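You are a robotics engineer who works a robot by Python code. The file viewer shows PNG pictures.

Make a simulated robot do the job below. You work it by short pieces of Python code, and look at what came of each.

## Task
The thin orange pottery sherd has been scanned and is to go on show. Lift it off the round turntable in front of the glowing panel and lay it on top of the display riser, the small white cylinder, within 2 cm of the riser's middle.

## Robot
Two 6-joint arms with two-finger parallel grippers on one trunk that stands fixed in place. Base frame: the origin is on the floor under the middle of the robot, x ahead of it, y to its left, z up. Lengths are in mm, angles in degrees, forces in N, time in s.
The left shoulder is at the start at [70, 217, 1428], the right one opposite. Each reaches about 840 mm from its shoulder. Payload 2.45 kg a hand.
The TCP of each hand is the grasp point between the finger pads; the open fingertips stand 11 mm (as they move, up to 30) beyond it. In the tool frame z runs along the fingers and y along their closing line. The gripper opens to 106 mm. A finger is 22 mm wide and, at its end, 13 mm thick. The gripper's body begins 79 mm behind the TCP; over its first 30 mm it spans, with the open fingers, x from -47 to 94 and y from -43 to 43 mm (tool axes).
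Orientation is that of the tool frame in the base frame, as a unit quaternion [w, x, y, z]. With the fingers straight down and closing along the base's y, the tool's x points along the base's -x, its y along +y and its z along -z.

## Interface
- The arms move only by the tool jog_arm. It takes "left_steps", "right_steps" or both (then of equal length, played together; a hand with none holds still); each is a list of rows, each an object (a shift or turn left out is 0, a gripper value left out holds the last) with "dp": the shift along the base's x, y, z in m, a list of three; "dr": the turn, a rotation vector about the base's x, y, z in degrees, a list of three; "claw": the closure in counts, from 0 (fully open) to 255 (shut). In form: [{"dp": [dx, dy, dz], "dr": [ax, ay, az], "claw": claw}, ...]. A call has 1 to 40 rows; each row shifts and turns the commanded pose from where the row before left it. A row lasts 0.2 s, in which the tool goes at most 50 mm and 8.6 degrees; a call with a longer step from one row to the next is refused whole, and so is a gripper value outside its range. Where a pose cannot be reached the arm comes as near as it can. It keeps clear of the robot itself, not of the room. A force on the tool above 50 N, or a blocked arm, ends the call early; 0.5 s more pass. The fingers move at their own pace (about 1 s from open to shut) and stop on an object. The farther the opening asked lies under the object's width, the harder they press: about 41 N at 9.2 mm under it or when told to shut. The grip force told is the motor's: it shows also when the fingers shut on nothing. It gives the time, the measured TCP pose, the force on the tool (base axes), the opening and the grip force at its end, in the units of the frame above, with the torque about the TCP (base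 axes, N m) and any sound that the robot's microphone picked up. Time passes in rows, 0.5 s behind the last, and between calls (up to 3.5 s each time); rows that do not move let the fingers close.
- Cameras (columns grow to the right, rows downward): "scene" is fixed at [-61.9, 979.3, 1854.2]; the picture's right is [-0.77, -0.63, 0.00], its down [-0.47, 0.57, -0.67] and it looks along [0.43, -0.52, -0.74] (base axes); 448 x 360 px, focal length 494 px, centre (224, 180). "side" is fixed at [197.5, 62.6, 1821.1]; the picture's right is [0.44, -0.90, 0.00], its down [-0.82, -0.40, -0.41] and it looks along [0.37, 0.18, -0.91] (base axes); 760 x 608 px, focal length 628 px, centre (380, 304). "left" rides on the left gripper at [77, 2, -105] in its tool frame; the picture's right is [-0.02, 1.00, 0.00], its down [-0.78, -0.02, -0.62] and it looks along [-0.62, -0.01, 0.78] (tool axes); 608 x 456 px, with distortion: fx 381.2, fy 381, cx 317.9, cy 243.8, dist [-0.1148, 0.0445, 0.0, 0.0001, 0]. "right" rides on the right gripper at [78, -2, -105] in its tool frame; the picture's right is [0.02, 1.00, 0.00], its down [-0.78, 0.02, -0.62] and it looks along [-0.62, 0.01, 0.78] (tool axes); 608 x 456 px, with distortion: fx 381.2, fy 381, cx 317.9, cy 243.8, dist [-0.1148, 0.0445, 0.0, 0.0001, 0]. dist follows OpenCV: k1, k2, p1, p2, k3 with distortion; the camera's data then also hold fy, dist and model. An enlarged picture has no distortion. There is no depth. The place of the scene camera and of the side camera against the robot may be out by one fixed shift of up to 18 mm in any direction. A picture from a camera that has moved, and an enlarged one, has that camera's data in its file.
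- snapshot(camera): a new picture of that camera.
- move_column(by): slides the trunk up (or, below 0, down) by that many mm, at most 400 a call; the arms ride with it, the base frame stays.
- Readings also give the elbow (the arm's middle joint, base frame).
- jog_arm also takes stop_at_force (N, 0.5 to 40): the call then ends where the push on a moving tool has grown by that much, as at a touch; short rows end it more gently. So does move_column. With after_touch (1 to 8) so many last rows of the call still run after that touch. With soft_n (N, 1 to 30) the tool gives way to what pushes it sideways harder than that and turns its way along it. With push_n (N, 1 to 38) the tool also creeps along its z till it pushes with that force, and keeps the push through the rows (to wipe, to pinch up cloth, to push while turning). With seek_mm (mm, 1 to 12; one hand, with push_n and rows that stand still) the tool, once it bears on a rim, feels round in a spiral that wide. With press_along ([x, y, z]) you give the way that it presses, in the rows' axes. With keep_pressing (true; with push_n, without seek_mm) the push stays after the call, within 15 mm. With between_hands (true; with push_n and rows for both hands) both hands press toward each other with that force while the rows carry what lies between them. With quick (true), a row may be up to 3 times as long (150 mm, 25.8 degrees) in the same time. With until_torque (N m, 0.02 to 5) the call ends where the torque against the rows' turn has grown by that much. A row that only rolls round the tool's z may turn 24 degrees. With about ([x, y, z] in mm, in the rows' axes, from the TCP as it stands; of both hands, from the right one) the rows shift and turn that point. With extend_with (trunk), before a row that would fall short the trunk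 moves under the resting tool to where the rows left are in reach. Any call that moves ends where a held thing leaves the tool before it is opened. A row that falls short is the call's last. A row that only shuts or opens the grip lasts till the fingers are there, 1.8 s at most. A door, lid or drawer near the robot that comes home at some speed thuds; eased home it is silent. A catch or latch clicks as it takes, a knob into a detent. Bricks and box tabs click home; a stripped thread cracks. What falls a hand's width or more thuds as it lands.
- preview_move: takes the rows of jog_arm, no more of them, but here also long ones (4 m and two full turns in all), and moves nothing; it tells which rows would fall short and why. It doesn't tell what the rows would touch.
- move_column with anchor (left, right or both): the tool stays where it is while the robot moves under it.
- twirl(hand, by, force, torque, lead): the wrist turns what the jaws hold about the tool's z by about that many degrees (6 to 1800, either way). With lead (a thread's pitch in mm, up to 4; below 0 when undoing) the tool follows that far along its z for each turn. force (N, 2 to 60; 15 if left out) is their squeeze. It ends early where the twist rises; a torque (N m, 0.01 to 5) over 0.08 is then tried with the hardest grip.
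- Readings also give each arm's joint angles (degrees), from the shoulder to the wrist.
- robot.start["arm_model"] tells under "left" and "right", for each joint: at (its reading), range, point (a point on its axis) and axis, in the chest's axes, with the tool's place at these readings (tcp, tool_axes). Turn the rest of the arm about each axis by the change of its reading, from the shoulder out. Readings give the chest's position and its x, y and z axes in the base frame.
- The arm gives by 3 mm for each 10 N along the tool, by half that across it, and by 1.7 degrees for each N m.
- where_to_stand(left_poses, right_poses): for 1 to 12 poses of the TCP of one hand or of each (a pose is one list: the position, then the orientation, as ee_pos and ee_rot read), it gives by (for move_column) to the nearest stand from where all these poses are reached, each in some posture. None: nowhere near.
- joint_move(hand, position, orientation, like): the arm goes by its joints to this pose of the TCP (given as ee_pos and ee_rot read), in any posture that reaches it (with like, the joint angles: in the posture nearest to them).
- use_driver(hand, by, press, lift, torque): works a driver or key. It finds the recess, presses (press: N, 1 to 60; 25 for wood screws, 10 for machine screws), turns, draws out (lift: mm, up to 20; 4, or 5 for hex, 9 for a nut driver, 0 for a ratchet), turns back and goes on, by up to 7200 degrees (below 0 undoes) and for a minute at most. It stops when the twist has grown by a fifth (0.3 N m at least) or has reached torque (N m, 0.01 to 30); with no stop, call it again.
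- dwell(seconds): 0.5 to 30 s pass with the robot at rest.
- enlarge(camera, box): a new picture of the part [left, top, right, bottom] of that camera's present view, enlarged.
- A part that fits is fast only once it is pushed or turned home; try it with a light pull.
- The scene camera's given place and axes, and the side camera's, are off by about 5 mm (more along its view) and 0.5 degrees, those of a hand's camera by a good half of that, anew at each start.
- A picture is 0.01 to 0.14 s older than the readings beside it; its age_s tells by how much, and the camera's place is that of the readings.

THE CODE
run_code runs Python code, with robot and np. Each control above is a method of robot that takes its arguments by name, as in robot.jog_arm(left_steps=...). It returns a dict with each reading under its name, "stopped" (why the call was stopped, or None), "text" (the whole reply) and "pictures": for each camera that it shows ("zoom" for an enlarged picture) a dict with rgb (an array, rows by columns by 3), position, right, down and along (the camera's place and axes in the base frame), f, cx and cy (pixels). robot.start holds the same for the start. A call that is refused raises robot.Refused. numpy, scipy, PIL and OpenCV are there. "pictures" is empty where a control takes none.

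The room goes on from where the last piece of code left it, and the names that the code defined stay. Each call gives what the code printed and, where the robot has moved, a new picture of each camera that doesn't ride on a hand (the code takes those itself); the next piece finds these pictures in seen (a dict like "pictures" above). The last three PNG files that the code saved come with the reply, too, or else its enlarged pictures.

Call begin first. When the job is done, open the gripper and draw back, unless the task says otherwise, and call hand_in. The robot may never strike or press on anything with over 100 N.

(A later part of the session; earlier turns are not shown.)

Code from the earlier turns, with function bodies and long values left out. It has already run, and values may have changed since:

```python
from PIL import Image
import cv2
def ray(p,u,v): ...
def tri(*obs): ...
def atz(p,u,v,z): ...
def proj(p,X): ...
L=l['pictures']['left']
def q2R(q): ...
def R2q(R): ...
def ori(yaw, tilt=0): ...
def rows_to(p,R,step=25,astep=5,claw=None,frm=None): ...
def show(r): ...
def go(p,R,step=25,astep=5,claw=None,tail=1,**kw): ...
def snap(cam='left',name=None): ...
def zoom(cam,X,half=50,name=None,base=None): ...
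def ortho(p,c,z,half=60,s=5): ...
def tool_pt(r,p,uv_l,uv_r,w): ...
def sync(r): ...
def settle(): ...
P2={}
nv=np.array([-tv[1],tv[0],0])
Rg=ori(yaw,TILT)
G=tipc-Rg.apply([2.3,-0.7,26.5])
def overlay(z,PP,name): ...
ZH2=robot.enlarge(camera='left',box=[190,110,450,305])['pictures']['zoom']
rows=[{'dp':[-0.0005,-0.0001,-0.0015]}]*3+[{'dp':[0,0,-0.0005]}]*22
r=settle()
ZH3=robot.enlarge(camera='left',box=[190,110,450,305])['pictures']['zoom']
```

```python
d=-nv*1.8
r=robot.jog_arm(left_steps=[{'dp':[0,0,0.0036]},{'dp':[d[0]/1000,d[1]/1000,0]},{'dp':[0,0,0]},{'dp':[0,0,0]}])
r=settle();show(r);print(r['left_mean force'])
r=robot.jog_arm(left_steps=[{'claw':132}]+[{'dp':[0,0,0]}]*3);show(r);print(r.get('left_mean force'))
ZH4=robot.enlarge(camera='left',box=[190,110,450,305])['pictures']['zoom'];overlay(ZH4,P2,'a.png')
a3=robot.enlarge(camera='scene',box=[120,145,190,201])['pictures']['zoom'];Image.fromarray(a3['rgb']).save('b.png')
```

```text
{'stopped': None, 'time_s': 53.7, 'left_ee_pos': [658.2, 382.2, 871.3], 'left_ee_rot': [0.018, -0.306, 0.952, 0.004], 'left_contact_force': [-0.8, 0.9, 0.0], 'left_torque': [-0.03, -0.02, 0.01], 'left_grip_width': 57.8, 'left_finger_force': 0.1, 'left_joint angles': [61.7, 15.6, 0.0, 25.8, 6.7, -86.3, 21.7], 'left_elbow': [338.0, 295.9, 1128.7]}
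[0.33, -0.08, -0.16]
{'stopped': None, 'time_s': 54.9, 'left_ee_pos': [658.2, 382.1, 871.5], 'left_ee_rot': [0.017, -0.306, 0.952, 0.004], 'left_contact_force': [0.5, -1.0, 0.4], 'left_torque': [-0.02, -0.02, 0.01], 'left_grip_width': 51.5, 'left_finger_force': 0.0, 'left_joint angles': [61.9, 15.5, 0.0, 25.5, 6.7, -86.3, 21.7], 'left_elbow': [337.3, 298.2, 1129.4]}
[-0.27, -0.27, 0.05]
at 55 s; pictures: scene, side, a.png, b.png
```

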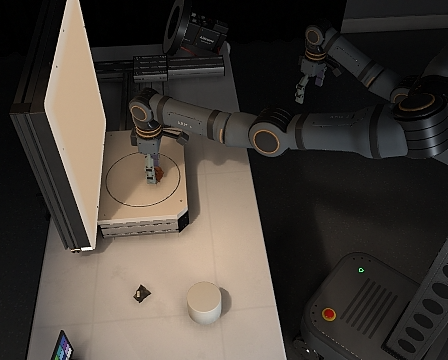

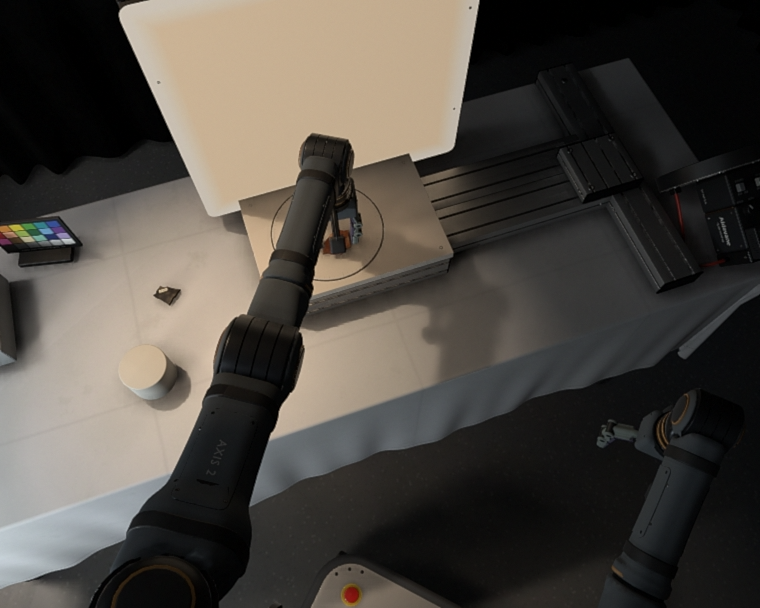

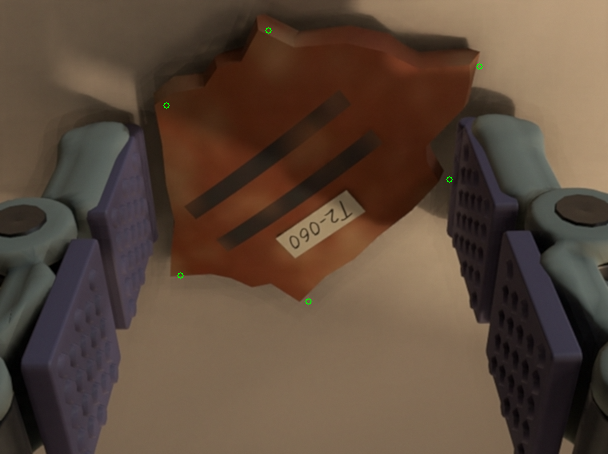

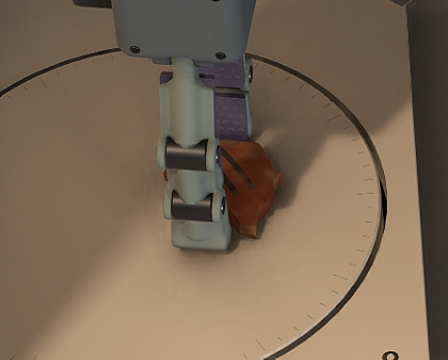

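```python
r=robot.jog_arm(left_steps=[{'dp':[0,0,0.0005]},{'dp':[0,0,0]},{'claw':153}]+[{'dp':[0,0,0]}]*4);show(r);print(r.get('left_mean force'))
ZH5=robot.enlarge(camera='left',box=[190,110,450,305])['pictures']['zoom'];overlay(ZH5,P2,'a.png')
```

```text
{'stopped': None, 'time_s': 56.6, 'left_ee_pos': [658.1, 381.9, 871.7], 'left_ee_rot': [0.016, -0.306, 0.952, 0.004], 'left_contact_force': [-0.7, 0.9, -0.2], 'left_torque': [0.0, 0.03, 0.01], 'left_grip_width': 48.0, 'left_finger_force': 17.5, 'left_joint angles': [62.1, 15.5, 0.0, 25.2, 6.7, -86.2, 21.7], 'left_elbow': [336.2, 294.4, 1130.2]}
[-0.01, -0.07, 0.03]
at 57 s; pictures: scene, side, a.png
```

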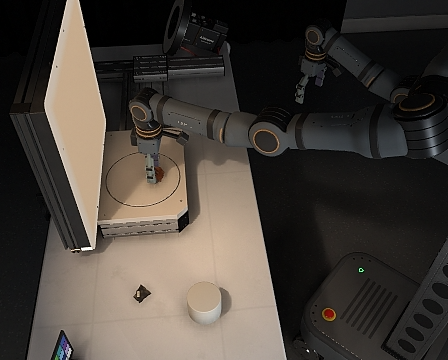

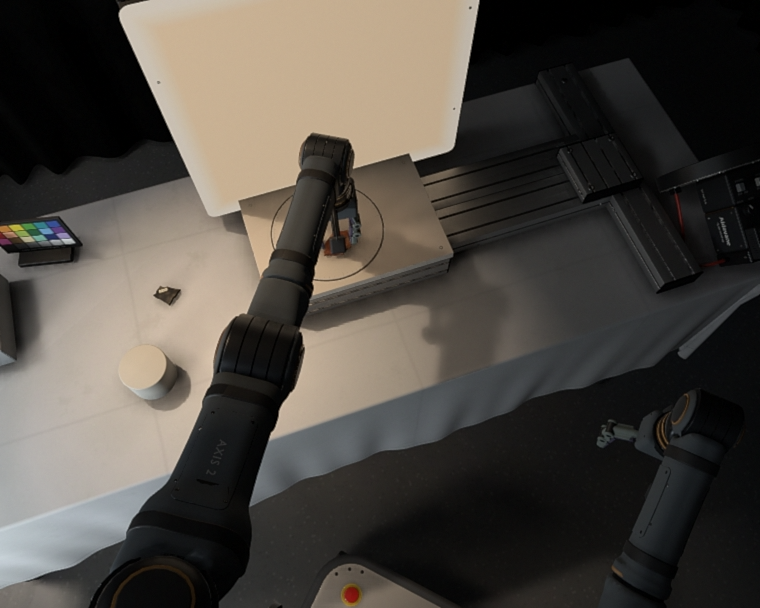

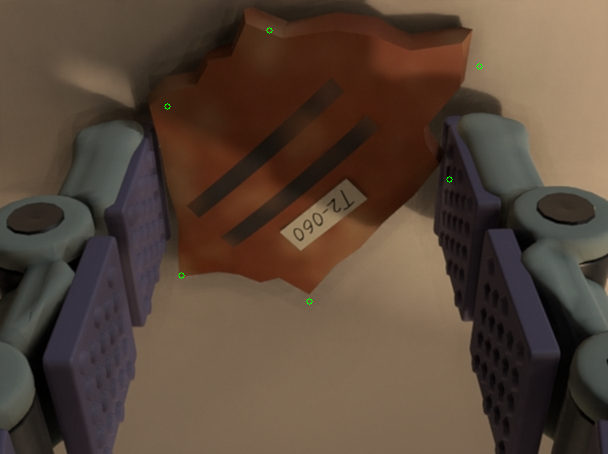

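```python
Gpick=np.array(r['left_ee_pos']);Rpick=q2R(r['left_ee_rot'])
r=robot.jog_arm(left_steps=[{'dp':[0,0,0.0012]}]*5+[{'dp':[0,0,0]}]*3);show(r);print(r.get('left_mean force'))
r=settle();show(r);print(r['left_mean force'])
ZH6=robot.enlarge(camera='left',box=[190,110,450,305])['pictures']['zoom'];Image.fromarray(ZH6['rgb']).save('a.png')
a3=robot.enlarge(camera='scene',box=[120,145,190,201])['pictures']['zoom'];Image.fromarray(a3['rgb']).save('b.png')
```

```text
{'stopped': None, 'time_s': 58.3, 'left_ee_pos': [657.1, 381.9, 877.2], 'left_ee_rot': [0.016, -0.306, 0.952, 0.004], 'left_contact_force': [-1.6, 0.2, -1.1], 'left_torque': [0.04, 0.0, 0.0], 'left_grip_width': 48.0, 'left_finger_force': 17.2, 'left_joint angles': [61.1, 15.7, 0.0, 28.1, 7.0, -88.1, 21.9], 'left_elbow': [335.3, 295.8, 1127.0]}
[-0.11, -0.04, -0.5]
{'stopped': None, 'time_s': 59.1, 'left_ee_pos': [657.1, 381.9, 877.2], 'left_ee_rot': [0.016, -0.306, 0.952, 0.004], 'left_contact_force': [0.5, -0.7, -0.7], 'left_torque': [-0.02, 0.01, 0.0], 'left_grip_width': 48.0, 'left_finger_force': 17.1, 'left_joint angles': [61.1, 15.7, 0.0, 28.1, 7.0, -88.1, 21.9], 'left_elbow': [335.3, 295.8, 1127.0]}
[-0.01, 0.22, -0.16]
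at 59 s; pictures: scene, side, a.png, b.png
```

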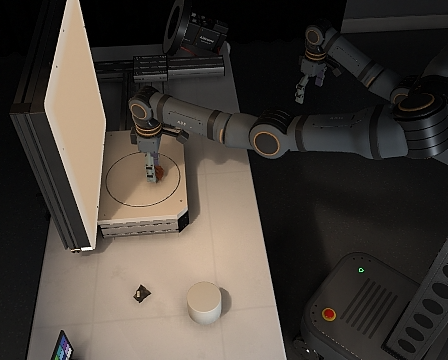

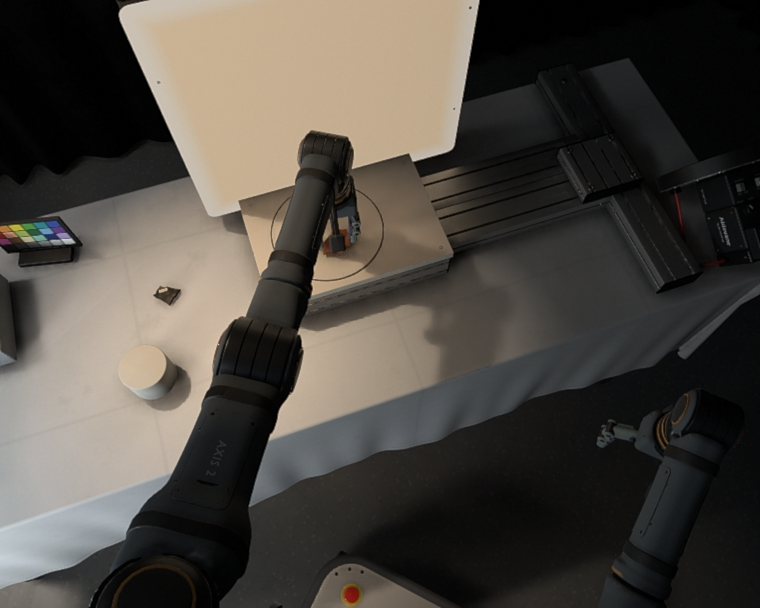

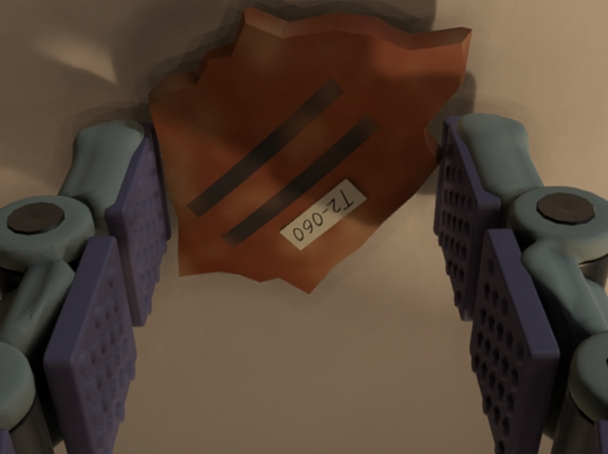

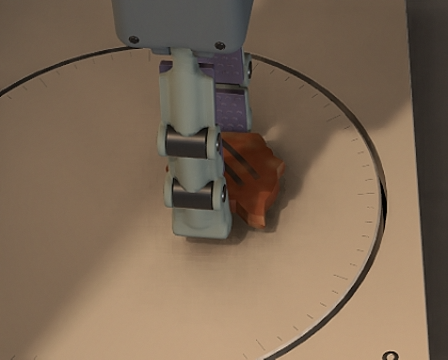

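```python
sync(r)
r=go([652,382,908],Rg,step=5,tail=1)
r=go([590,405,908],Rg,step=10,tail=2)
r=settle();sync(r)
for yw in (20,36,55,70):
    print(yw,robot.where_to_stand(left_poses=[[318,570,848]+R2q(ori(yw,2)),[318,570,900]+R2q(ori(yw,2)),[450,490,900]+R2q(ori(yw,2))])['text'])
    print(robot.preview_move(left_steps=rows_to([318,570,900],ori(yw,2)))['text'])
ZH7=robot.enlarge(camera='left',box=[190,110,450,305])['pictures']['zoom'];Image.fromarray(ZH7['rgb']).save('a.png')
```

```text
{'stopped': None, 'time_s': 61.2, 'left_ee_pos': [650.6, 382.6, 908.7], 'left_ee_rot': [0.016, -0.31, 0.951, 0.004], 'left_contact_force': [0.4, 0.7, 0.3], 'left_torque': [-0.04, -0.03, -0.03], 'left_grip_width': 48.0, 'left_finger_force': 16.9, 'left_joint angles': [58.0, 16.5, 0.0, 39.1, 8.2, -96.1, 23.2], 'left_elbow': [327.3, 302.1, 1109.6]}
{'stopped': None, 'time_s': 63.8, 'left_ee_pos': [589.1, 406.1, 908.7], 'left_ee_rot': [0.014, -0.31, 0.951, 0.004], 'left_contact_force': [0.1, -0.2, -0.5], 'left_torque': [-0.02, 0.0, 0.02], 'left_grip_width': 48.0, 'left_finger_force': 16.8, 'left_joint angles': [41.2, 23.8, 0.0, 65.7, 17.9, -106.6, 25.9], 'left_elbow': [273.9, 335.9, 1055.2]}
20 by: 200.0
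left hand would fall short: row 9, 10, 11, 12, 13 (row 9: the arm can't take that pose from this posture; short by 11.0 mm and 1.0 degrees; the last pose is in reach with the trunk moved by 150.0 mm; with extend_with the robot looks for a place from which the rows are in reach)
36 by: 200.0
left hand would fall short: row 9, 10, 11, 12, 13 (row 9: the arm can't take that pose from this posture; short by 10.0 mm and 0.0 degrees; the last pose is in reach with the trunk moved by 150.0 mm; with extend_with the robot looks for a place from which the rows are in reach)
55 by: 200.0
left hand would fall short: row 9, 10, 11, 12, 13 (row 9: the arm can't take that pose from this posture; short by 9.0 mm and 0.0 degrees; the last pose is in reach with the trunk moved by 150.0 mm; with extend_with the robot looks for a place from which the rows are in reach)
70 by: 200.0
left hand would fall short: row 9, 10, 11, 12, 13 (row 9: the arm can't take that pose from this posture; short by 7.0 mm and 1.0 degrees; the last pose is in reach with the trunk moved by 150.0 mm; with extend_with the robot looks for a place from which the rows are in reach)
at 65 s; pictures: scene, side, a.png
```

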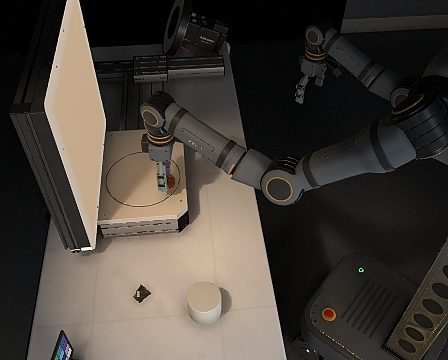

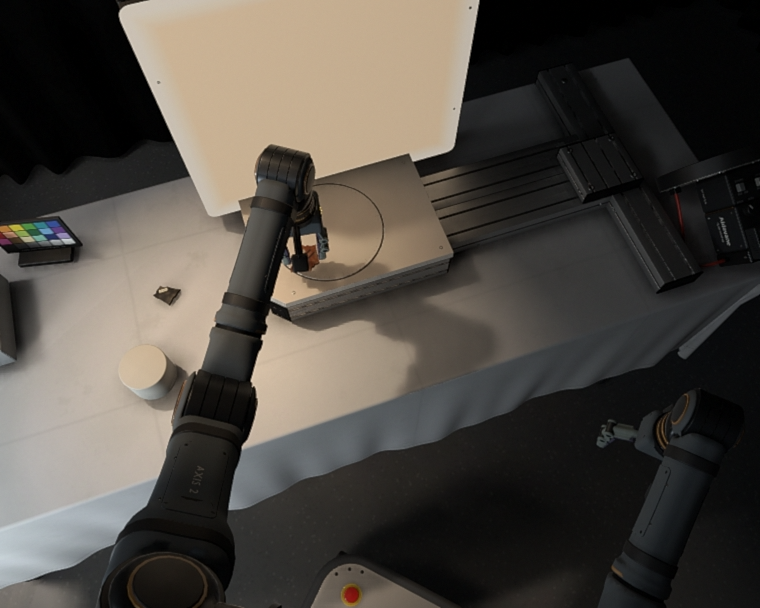

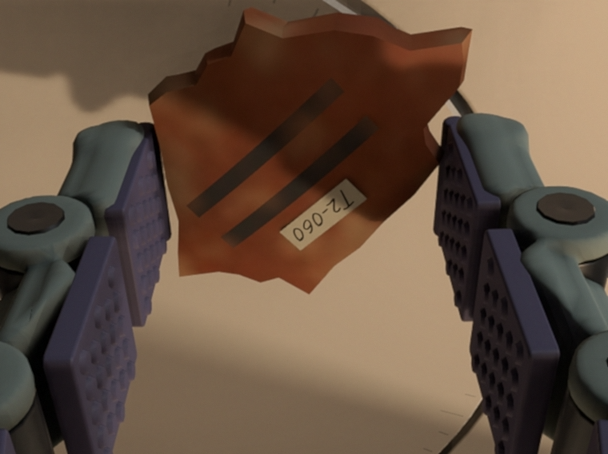

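```python
r=robot.move_column(by=90,anchor='left');show(r);sync(settle())
r=go([520,430,908],Rg,step=12,tail=2)
r=robot.move_column(by=100,anchor='left');show(r);sync(settle())
print(robot.preview_move(left_steps=rows_to([318,570,900],ori(36,2)))['text'])
print(robot.preview_move(left_steps=rows_to([318,570,845],ori(36,2)))['text'])
ZH7=robot.enlarge(camera='left',box=[190,110,450,305])['pictures']['zoom'];Image.fromarray(ZH7['rgb']).save('a.png')
```

```text
{'stopped': None, 'time_s': 66.7, 'left_ee_pos': [590.0, 406.0, 908.9], 'left_ee_rot': [0.018, -0.31, 0.951, 0.004], 'left_contact_force': [0.7, -0.8, 0.4], 'left_torque': [-0.02, 0.03, -0.02], 'left_grip_width': 48.0, 'left_finger_force': 17.4, 'left_joint angles': [38.2, 21.3, 0.0, 55.1, 15.8, -92.9, 24.1], 'left_elbow': [264.5, 326.7, 1128.5]}
{'stopped': None, 'time_s': 69.5, 'left_ee_pos': [519.6, 427.9, 907.3], 'left_ee_rot': [0.018, -0.31, 0.951, 0.004], 'left_contact_force': [-0.2, 0.1, -0.1], 'left_torque': [0.01, 0.04, 0.0], 'left_grip_width': 48.0, 'left_finger_force': 17.6, 'left_joint angles': [21.6, 30.7, 0.0, 75.8, 27.7, -97.2, 28.7], 'left_elbow': [190.9, 371.2, 1099.4]}
{'stopped': None, 'time_s': 71.6, 'left_ee_pos': [519.3, 430.1, 907.0], 'left_ee_rot': [0.018, -0.31, 0.951, 0.005], 'left_contact_force': [-0.4, 0.1, -0.1], 'left_torque': [0.02, 0.01, -0.01], 'left_grip_width': 48.0, 'left_finger_force': 17.5, 'left_joint angles': [22.9, 24.8, 0.0, 58.1, 22.1, -81.5, 23.3], 'left_elbow': [204.4, 337.7, 1190.5]}
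every row is in reach
every row is in reach
at 72 s; pictures: scene, side, a.png
```

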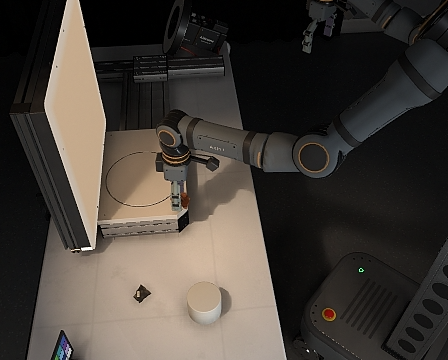

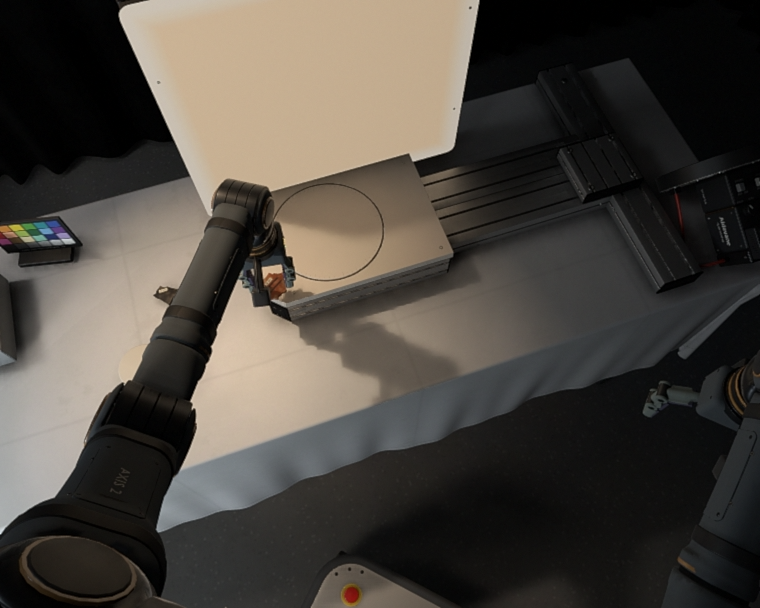

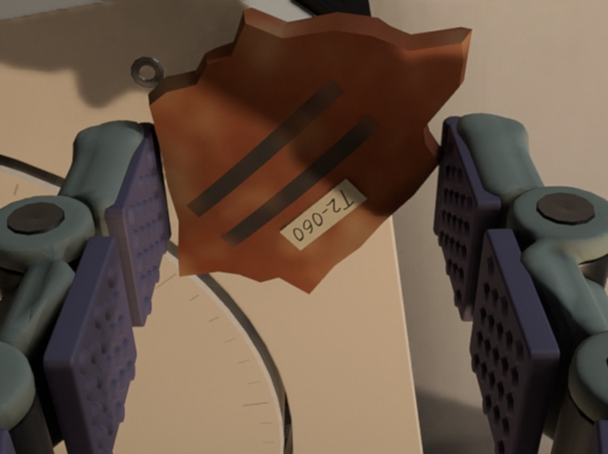

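```python
r=go([385,510,905],Rg,step=12,tail=3);r=settle()
N1=snap('left','a.png')
r=go([320,570,905],Rg,step=12,tail=3);r=settle();show(r)
N2=snap('left','b.png')
```

```text
{'stopped': None, 'time_s': 75.9, 'left_ee_pos': [385.2, 509.4, 904.9], 'left_ee_rot': [0.014, -0.31, 0.951, 0.004], 'left_contact_force': [0.5, -0.4, -0.3], 'left_torque': [-0.02, 0.03, 0.02], 'left_grip_width': 48.0, 'left_finger_force': 17.4, 'left_joint angles': [-6.4, 47.2, 0.0, 78.3, 48.1, -74.1, 27.5], 'left_elbow': [76.3, 436.7, 1222.0]}
{'stopped': None, 'time_s': 79.0, 'left_ee_pos': [321.0, 569.1, 905.3], 'left_ee_rot': [0.014, -0.311, 0.95, 0.003], 'left_contact_force': [-0.4, 0.1, -0.9], 'left_torque': [0.0, 0.02, 0.0], 'left_grip_width': 48.0, 'left_finger_force': 17.3, 'left_joint angles': [-21.7, 61.3, 0.0, 77.4, 65.7, -61.1, 24.1], 'left_elbow': [44.8, 475.8, 1283.7]}
{'stopped': None, 'time_s': 79.8, 'left_ee_pos': [321.0, 569.2, 905.3], 'left_ee_rot': [0.014, -0.31, 0.951, 0.004], 'left_contact_force': [0.4, -0.7, -0.1], 'left_torque': [0.0, 0.01, -0.03], 'left_grip_width': 48.0, 'left_finger_force': 17.3, 'left_joint angles': [-21.7, 61.2, 0.0, 77.4, 65.7, -61.1, 24.1], 'left_elbow': [44.8, 475.8, 1283.7]}
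at 80 s; pictures: scene, side, a.png, b.png
```

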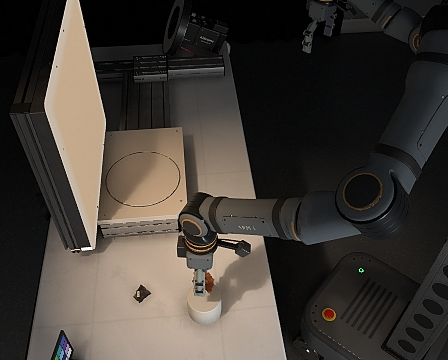

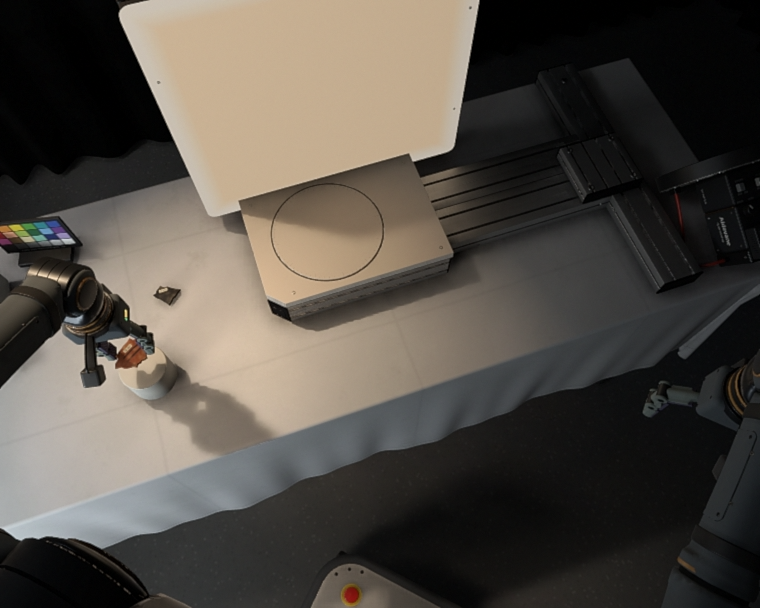

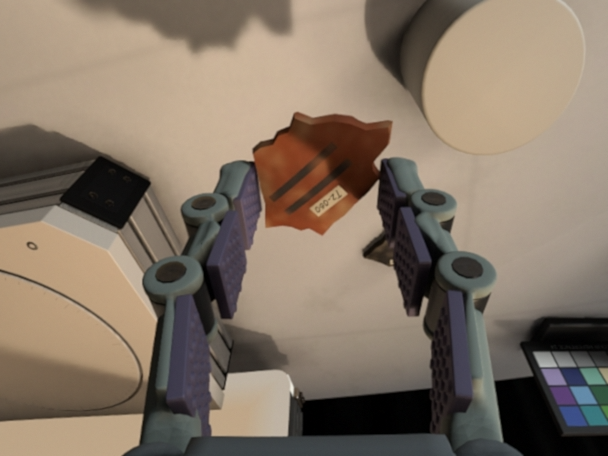

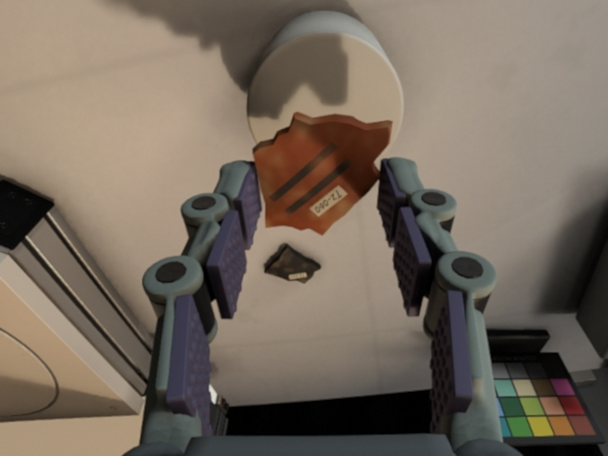

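```python
from scipy.optimize import least_squares
rim=[(N1,[(422,95),(430,125),(450,147),(485,154),(520,147),(555,122),(580,80),(585,50),(575,15),(470,8),(440,45),(427,70)]),
(N2,[(248,105),(254,78),(275,50),(300,37),(328,33),(360,39),(385,56),(400,82),(403,105),(398,130),(253,135)]),
(L,[(382,5),(387,35),(405,58),(432,67),(460,60),(485,37),(497,8)])]
def res(x):
    return [np.linalg.norm(atz(p,u,v,x[2])[:2]-x[:2])-x[3] for p,uv in rim for u,v in uv]
s=least_squares(res,[318,570,820,40]);print(s.x,np.round(s.fun,1));RIS=s.x
# sherd outline in the hand, from the picture at the grasp
out=[(152,102),(196,84),(205,60),(232,52),(246,24),(283,37),(350,26),(410,48),(466,44),(462,85),(428,128),(440,160),(365,240),(310,293),(280,279),(180,275),(172,200)]
O=np.array([atz(ZH5,u,v,847) for u,v in out])
m=cv2.moments(O[:,:2].astype('f4'));cen=np.array([m['m10']/m['m00'],m['m01']/m['m00'],845])
cen_t=Rpick.inv().apply(cen-Gpick);print(cen,cen_t, 'max radius',np.linalg.norm(O[:,:2]-cen[:2],axis=1).max())
Rn=q2R(r['left_ee_rot'])
T=np.array([RIS[0],RIS[1],0])-Rn.apply(cen_t);T[2]=Gpick[2]+(RIS[2]-840.5);print('place TCP',T)
```

```text
[312.52962501 568.90104619 823.27599086  38.69380152] [ 0.6  0.2  0.3 -1.1 -0.4 -0.3 -0.3 -0.1  0.3  1.  -0.9 -0.2  0.6  0.8
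  0.8  0.2 -0.1  0.2  0.4 -0.1 -0.8 -1.5  0.5 -0.9 -1.5 -1.2 -0.2  0.9
  1.6  1.7]
[655.02040431 377.52379293 845.        ] [ 5.92856643 -1.70435266 26.52305375] max radius 33.28678212572669
place TCP [315.67279296 573.33874869 854.47599086]
at 80 s; pictures: none, as the robot has not moved
```

```python
sync(r)
r=go([T[0],T[1],885],Rg,step=7,tail=1)
r=go([T[0],T[1],866],Rg,step=4,tail=2,stop_at_force=3.5)
r=settle();show(r);print(r['left_mean force'])
N3=snap('left')
im=N3['rgb'].copy()
for a in np.linspace(0,2*np.pi,36,endpoint=False):
    u,v=proj(N3,[RIS[0]+RIS[3]*np.cos(a),RIS[1]+RIS[3]*np.sin(a),RIS[2]]);cv2.circle(im,(int(round(u)),int(round(v))),1,(0,255,0),-1)
Image.fromarray(im).save('a.png')
a3=robot.enlarge(camera='scene',box=[165,262,245,326])['pictures']['zoom'];Image.fromarray(a3['rgb']).save('b.png')
a3=robot.enlarge(camera='side',box=[90,320,200,408])['pictures']['zoom'];Image.fromarray(a3['rgb']).save('c.png')
```

```text
{'stopped': None, 'time_s': 81.1, 'left_ee_pos': [316.0, 572.2, 884.6], 'left_ee_rot': [0.016, -0.31, 0.951, 0.009], 'left_contact_force': [0.3, 0.3, -0.2], 'left_torque': [-0.02, -0.03, -0.02], 'left_grip_width': 48.0, 'left_finger_force': 17.4, 'left_joint angles': [-19.3, 56.9, 0.0, 73.8, 61.7, -60.7, 21.4], 'left_elbow': [43.4, 465.1, 1265.0]}
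{'stopped': None, 'time_s': 82.7, 'left_ee_pos': [315.9, 573.9, 865.2], 'left_ee_rot': [0.016, -0.31, 0.951, 0.009], 'left_contact_force': [0.3, 0.1, 0.0], 'left_torque': [0.0, 0.0, -0.01], 'left_grip_width': 48.0, 'left_finger_force': 16.9, 'left_joint angles': [-15.6, 52.8, 0.0, 69.4, 58.4, -60.9, 18.3], 'left_elbow': [50.3, 452.6, 1245.9]}
{'stopped': None, 'time_s': 83.5, 'left_ee_pos': [315.8, 573.7, 865.1], 'left_ee_rot': [0.016, -0.31, 0.951, 0.009], 'left_contact_force': [-0.4, -0.9, 0.3], 'left_torque': [-0.01, 0.01, -0.01], 'left_grip_width': 48.0, 'left_finger_force': 17.4, 'left_joint angles': [-15.6, 52.8, 0.0, 69.4, 58.4, -60.9, 18.3], 'left_elbow': [50.3, 452.6, 1245.9]}
[0.09, -0.19, -0.36]
at 84 s; pictures: scene, side, a.png, b.png, c.png
```

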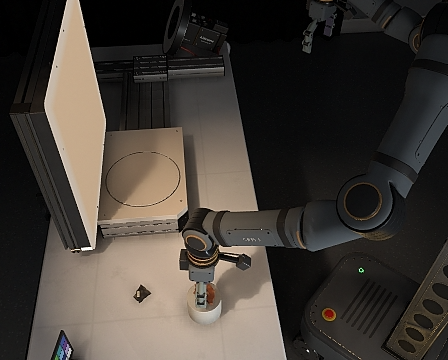

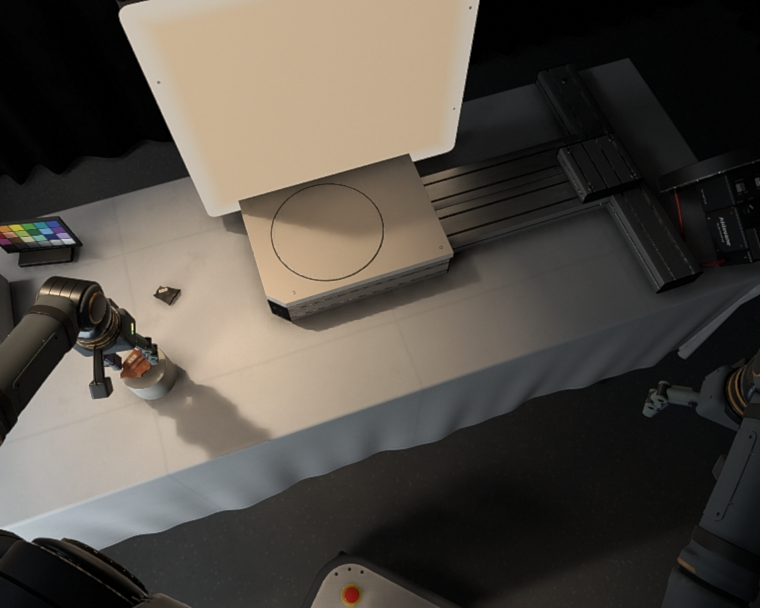

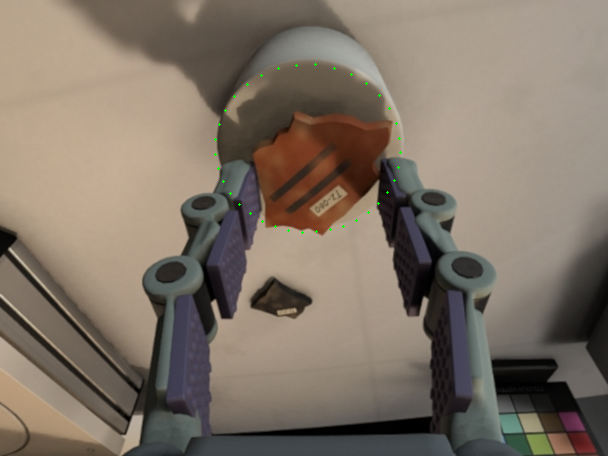

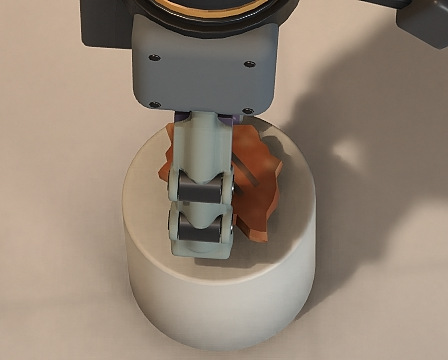

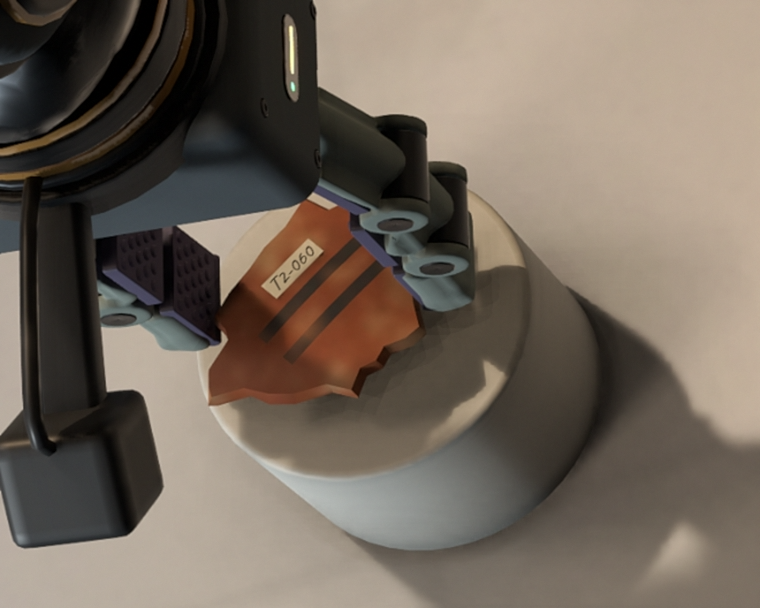

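```python
d=-nv*1.5
rows=[{'dp':[d[0]/3000,d[1]/3000,-0.0015]}]*3+[{'dp':[0,0,-0.0005]}]*26
r=robot.jog_arm(left_steps=rows,stop_at_force=2.5);print(r['text'].splitlines()[-1]);show(r)
r=settle();show(r);print(r['left_mean force'])
Z8=robot.enlarge(camera='left',box=[180,60,460,270])['pictures']['zoom'];Image.fromarray(Z8['rgb']).save('a.png')
a3=robot.enlarge(camera='side',box=[90,320,200,408])['pictures']['zoom'];Image.fromarray(a3['rgb']).save('c.png')
```

```text
stopped in row 27 (left hand): the force on the tool changed by as much as was asked; the commanded pose now lies on the row's line, as far along as the tool got
{'stopped': "stopped in row 27 (left hand): the force on the tool changed by as much as was asked; the commanded pose now lies on the row's line, as far along as the tool got", 'time_s': 89.5, 'left_ee_pos': [315.8, 571.2, 850.0], 'left_ee_rot': [0.016, -0.31, 0.951, 0.009], 'left_contact_force': [-0.2, -0.6, 2.0], 'left_torque': [-0.01, -0.03, 0.01], 'left_grip_width': 48.0, 'left_finger_force': 17.4, 'left_joint angles': [-12.7, 49.6, 0.0, 65.6, 55.9, -60.6, 15.8], 'left_elbow': [57.4, 442.9, 1233.7]}
{'stopped': None, 'time_s': 90.3, 'left_ee_pos': [315.9, 571.3, 850.0], 'left_ee_rot': [0.016, -0.31, 0.951, 0.009], 'left_contact_force': [0.0, 0.0, 1.5], 'left_torque': [-0.05, 0.0, -0.01], 'left_grip_width': 48.0, 'left_finger_force': 16.9, 'left_joint angles': [-12.6, 49.6, 0.0, 65.6, 55.9, -60.7, 15.8], 'left_elbow': [57.4, 442.9, 1233.7]}
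[-0.84, -0.62, 1.26]
at 90 s; pictures: scene, side, a.png, c.png
```

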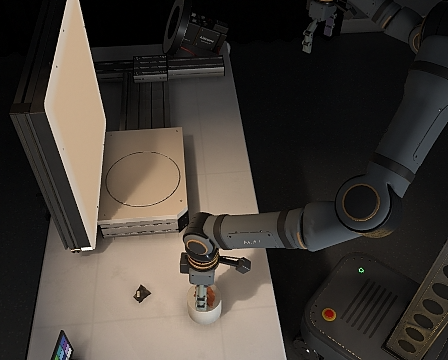

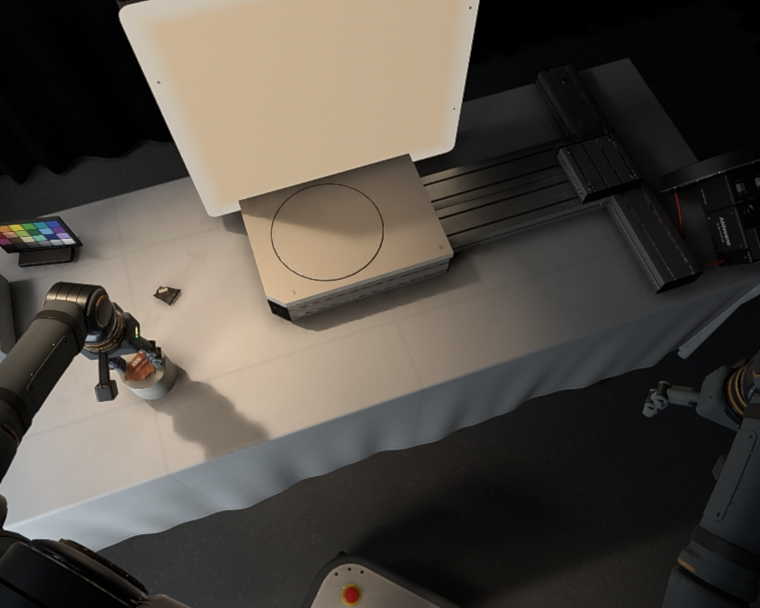

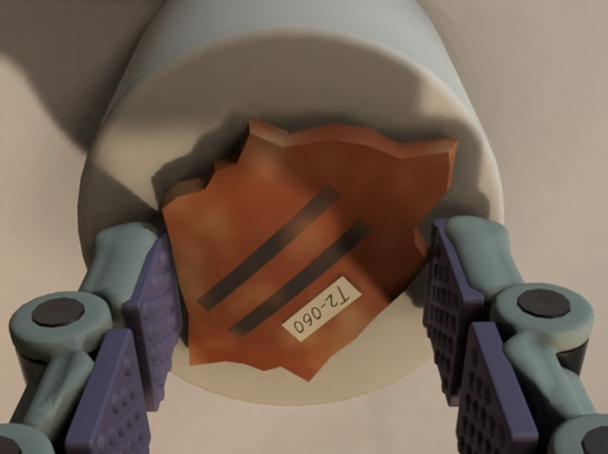

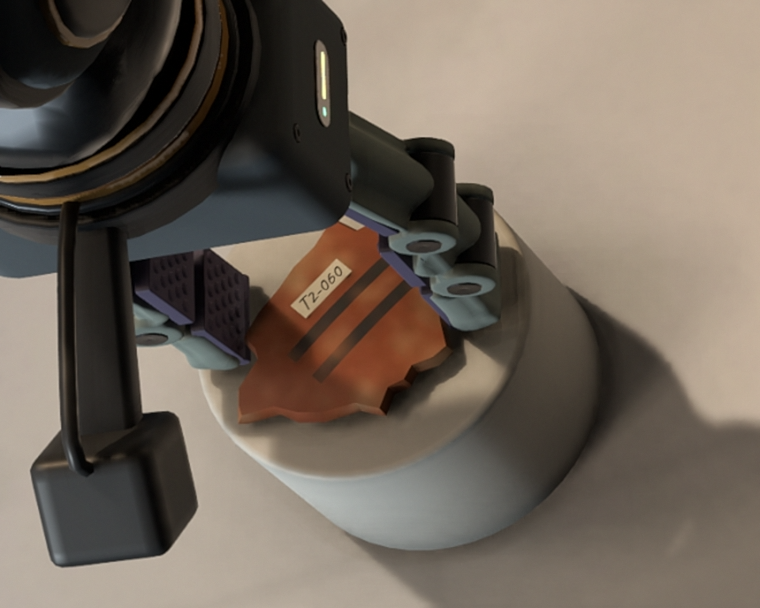

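```python
r=robot.jog_arm(left_steps=[{'claw':128}]+[{'dp':[0,0,0]}]*3);show(r);print(r.get('left_mean force'))
r=robot.jog_arm(left_steps=[{'claw':92}]+[{'dp':[0,0,0]}]*2);show(r);print(r.get('left_mean force'))
Z9=robot.enlarge(camera='left',box=[180,60,460,270])['pictures']['zoom'];Image.fromarray(Z9['rgb']).save('a.png')
r=robot.jog_arm(left_steps=[{'dp':[0,0,0.003]}]*5+[{'dp':[0,0,0.008]}]*4+[{'dp':[0,0,0]}]*2,stop_at_force=5);print(r['text'])
r=settle();sync(r)
N4=snap('left','b.png');Z10=zoom('left',[RIS[0],RIS[1],822],110,'c.png',N4)
```

```text
{'stopped': None, 'time_s': 91.6, 'left_ee_pos': [315.8, 571.5, 849.9], 'left_ee_rot': [0.015, -0.31, 0.951, 0.008], 'left_contact_force': [-0.3, 0.2, 0.5], 'left_torque': [0.01, 0.01, 0.01], 'left_grip_width': 52.7, 'left_finger_force': 0.1, 'left_joint angles': [-12.6, 49.7, 0.0, 65.6, 55.9, -60.7, 15.8], 'left_elbow': [58.2, 444.9, 1232.6]}
[-0.13, -0.21, 0.1]
{'stopped': None, 'time_s': 92.8, 'left_ee_pos': [315.7, 571.4, 849.9], 'left_ee_rot': [0.018, -0.31, 0.95, 0.01], 'left_contact_force': [-0.3, 0.1, -0.4], 'left_torque': [-0.01, -0.02, 0.02], 'left_grip_width': 67.4, 'left_finger_force': 0.0, 'left_joint angles': [-13.2, 49.8, 0.0, 66.1, 55.9, -60.2, 16.2], 'left_elbow': [53.1, 444.1, 1234.2]}
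[0.06, -0.19, 0.27]
time_s: 95.7
left_ee_pos: [316.7, 573.6, 897.9]
left_ee_rot: [0.018, -0.31, 0.95, 0.01]
left_contact_force: [-0.4, -1.7, -0.3]
left_mean force: [0.17, 0.28, 0.53]
left_torque: [-0.03, -0.01, 0.0]
left_grip_width: 67.4
left_finger_force: 0.1
left_joint angles: [-22.2, 60.4, 0.0, 76.9, 64.4, -59.7, 23.9]
left_elbow: [41.5, 476.8, 1278.9]
right_ee_pos: [532.1, -214.6, 1026.7]
right_ee_rot: [-0.001, 0.0, 1.0, -0.001]
right_contact_force: [-0.3, 0.0, 0.3]
right_mean force: [0.42, 0.02, -0.15]
right_torque: [0.02, 0.01, 0.0]
right_grip_width: 106.0
right_finger_force: 0.0
right_joint angles: [23.5, 0.0, 0.0, 85.8, 0.0, -109.3, 0.0]
right_elbow: [215.3, -217.3, 1169.6]
left joints allow a turn about the tool's z of: [190.0, -150.0]
trunk travel left (down, up): [-899.0, 41.0]
chest position: [4.1, 1.9, 1426.5]
chest axes: [[1.0, 0.0, -0.0023], [0.0, 1.0, -0.0014], [0.0023, 0.0014, 1.0]]
at 97 s; pictures: scene, side, a.png, b.png, c.png
```

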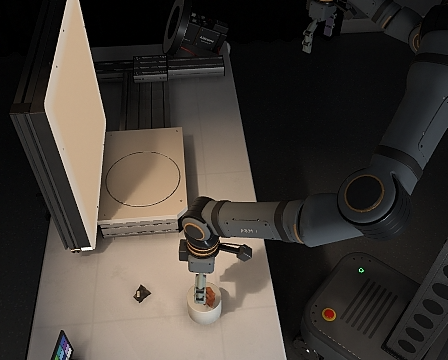

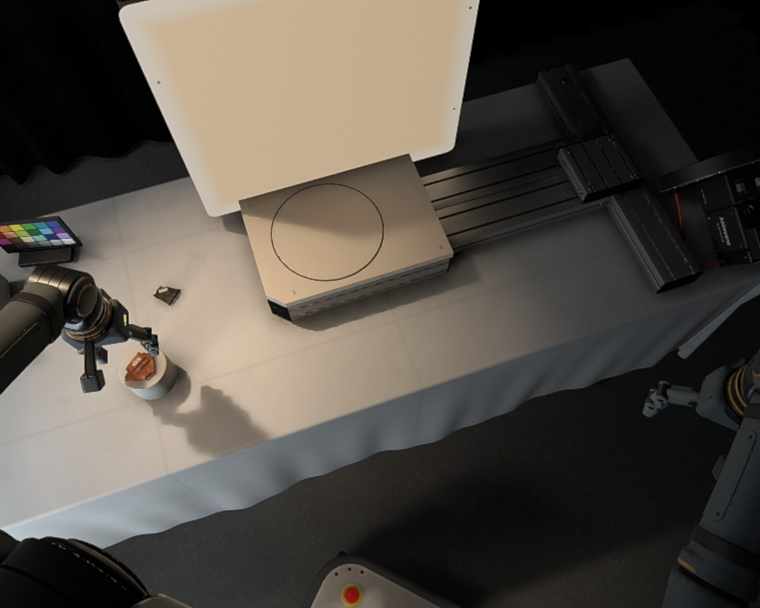

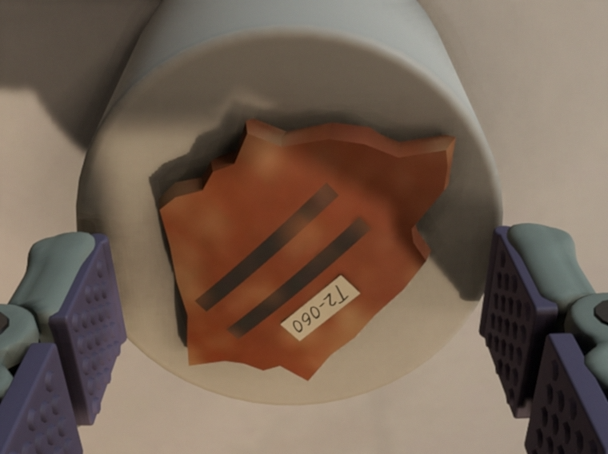

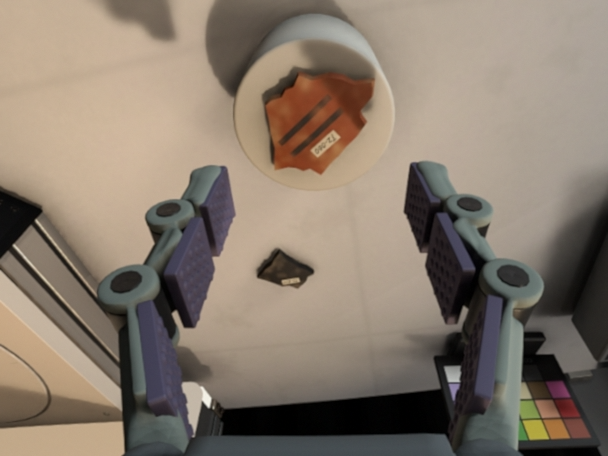

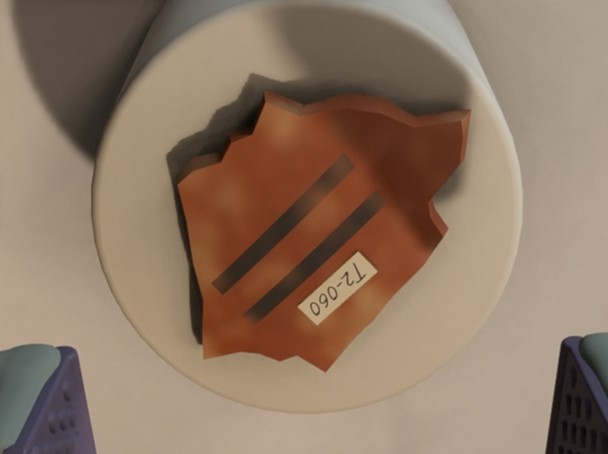

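```python
rim2=[(93,200),(110,120),(150,60),(220,12),(300,2),(400,22),(470,75),(510,145),(522,205),(500,300),(430,378),(320,413),(210,387),(130,315)]
Q=np.array([atz(Z10,u,v,819)[:2] for u,v in rim2])
s=least_squares(lambda x:np.linalg.norm(Q-x[:2],axis=1)-x[2],[312,569,40]);print('riser',s.x)
out=[(179,184),(219,165),(228,143),(254,135),(265,104),(303,114),(360,107),(415,128),(466,122),(461,160),(430,203),(445,237),(380,310),(326,372),(296,358),(203,359),(202,288)]
O=np.array([atz(Z10,u,v,826) for u,v in out]);m=cv2.moments(O[:,:2].astype('f4'));cen=np.array([m['m10']/m['m00'],m['m01']/m['m00']]);print('sherd',cen,'offset',np.linalg.norm(cen-s.x[:2]))
r=go([325,560,960],Rg,step=15,claw=0,tail=1)
r=go([362,486,1008],ori(0,0),step=20,tail=3)
r=robot.dwell(seconds=3);show(r)
a3=robot.enlarge(camera='side',box=[90,320,215,420])['pictures']['zoom'];Image.fromarray(a3['rgb']).save('a.png')
a4=robot.enlarge(camera='scene',box=[120,250,245,350])['pictures']['zoom'];Image.fromarray(a4['rgb']).save('b.png')
a5=robot.enlarge(camera='side',box=[275,180,365,252])['pictures']['zoom'];Image.fromarray(a5['rgb']).save('c.png')
```

```text
riser [313.07746328 569.46279155  39.74031621]
sherd [311.49624706 568.87992782] offset 1.685222493848054
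{'stopped': None, 'time_s': 98.5, 'left_ee_pos': [325.4, 558.8, 959.3], 'left_ee_rot': [0.015, -0.306, 0.952, 0.003], 'left_contact_force': [-0.3, 0.4, -0.2], 'left_torque': [-0.02, -0.03, 0.04], 'left_grip_width': 105.7, 'left_finger_force': 0.1, 'left_joint angles': [-46.3, 90.9, 0.0, 88.5, 91.1, -42.0, 34.6], 'left_elbow': [91.4, 514.9, 1409.8]}
NOT MOVED: left hand would fall short: row 1 (row 1: the arm can't take that pose from this posture; short by 6.0 mm and 2.0 degrees; another posture of the arm reaches the last pose; with extend_with the robot looks for a place from which the rows are in reach)
{'stopped': None, 'time_s': 101.5, 'left_ee_pos': [325.5, 558.8, 959.3], 'left_ee_rot': [0.015, -0.306, 0.952, 0.003], 'left_contact_force': [0.3, -0.2, 0.1], 'left_torque': [0.03, -0.02, 0.01], 'left_grip_width': 105.7, 'left_finger_force': 0.0, 'left_joint angles': [-46.3, 90.9, 0.0, 88.5, 91.1, -42.1, 34.6], 'left_elbow': [91.4, 514.9, 1409.8]}
at 102 s; pictures: scene, side, a.png, b.png, c.png
```

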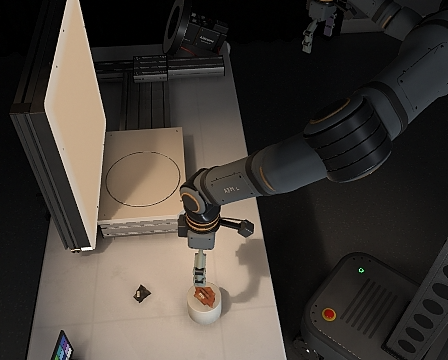

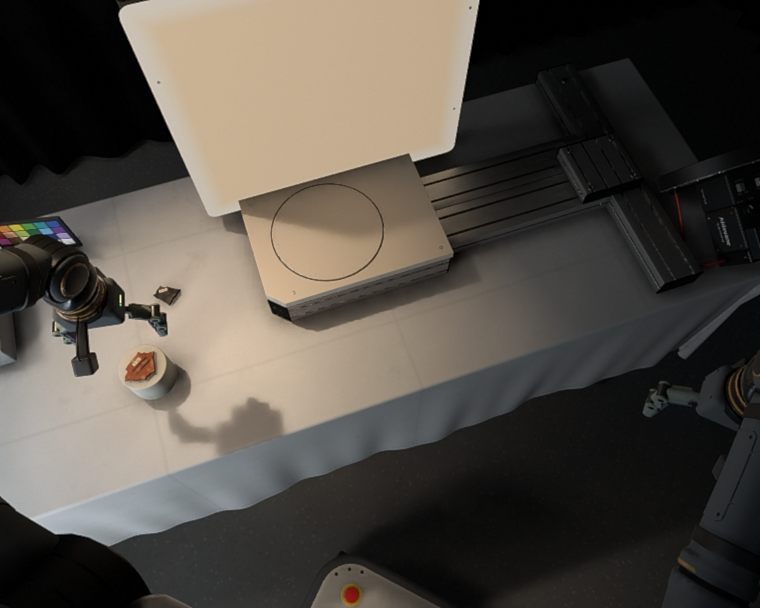

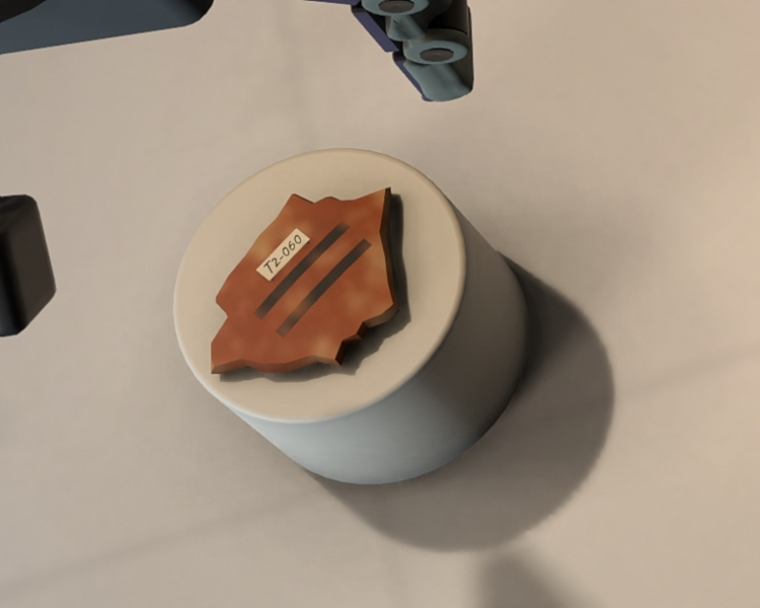

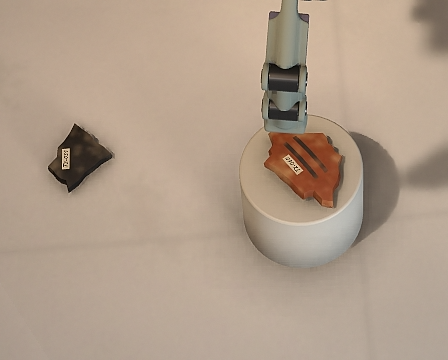

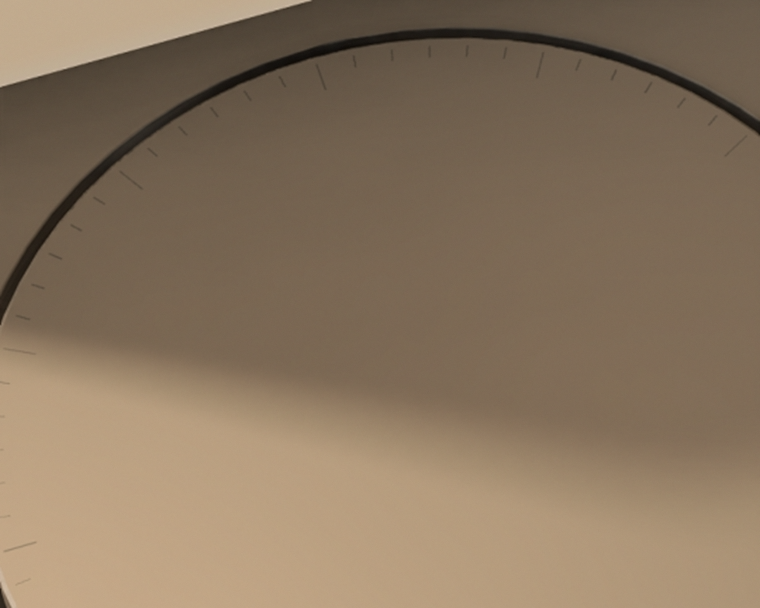

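```python
for tgt in ([420,450,955],[420,470,935],[400,490,925]):
    r=go(tgt,Rg,step=15,tail=3)
    if r is not None: break
r=robot.dwell(seconds=2);print(r['text'])
a4=robot.enlarge(camera='scene',box=[120,250,245,350])['pictures']['zoom'];Image.fromarray(a4['rgb']).save('b.png')
```

```text
{'stopped': None, 'time_s': 104.2, 'left_ee_pos': [419.8, 448.2, 955.7], 'left_ee_rot': [0.015, -0.306, 0.952, 0.003], 'left_contact_force': [-0.2, 0.3, 0.5], 'left_torque': [-0.01, 0.02, -0.02], 'left_grip_width': 105.7, 'left_finger_force': 0.0, 'left_joint angles': [-2.7, 43.8, 0.0, 90.0, 42.7, -85.6, 35.8], 'left_elbow': [87.3, 421.5, 1211.7]}
time_s: 106.2
left_ee_pos: [419.9, 448.1, 955.7]
left_ee_rot: [0.015, -0.306, 0.952, 0.003]
left_contact_force: [0.1, -0.2, 0.5]
left_mean force: [0.02, 0.08, -0.04]
left_torque: [0.0, 0.03, -0.04]
left_grip_width: 105.7
left_finger_force: 0.0
left_joint angles: [-2.8, 43.8, 0.0, 90.0, 42.8, -85.6, 35.8]
left_elbow: [87.3, 421.5, 1211.7]
right_ee_pos: [532.1, -214.6, 1026.7]
right_ee_rot: [-0.001, 0.0, 1.0, -0.001]
right_contact_force: [0.7, 0.0, -0.7]
right_mean force: [0.12, 0.15, -0.08]
right_torque: [-0.01, 0.01, -0.04]
right_grip_width: 106.0
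right_finger_force: 0.0
right_joint angles: [23.4, -0.1, 0.0, 85.9, -0.1, -109.3, 0.0]
right_elbow: [216.6, -214.9, 1162.6]
trunk travel left (down, up): [-899.0, 41.0]
chest position: [3.4, 1.8, 1425.6]
chest axes: [[1.0, 0.0, -0.0026], [0.0, 1.0, -0.001], [0.0026, 0.001, 1.0]]
at 106 s; pictures: scene, side, b.png
```

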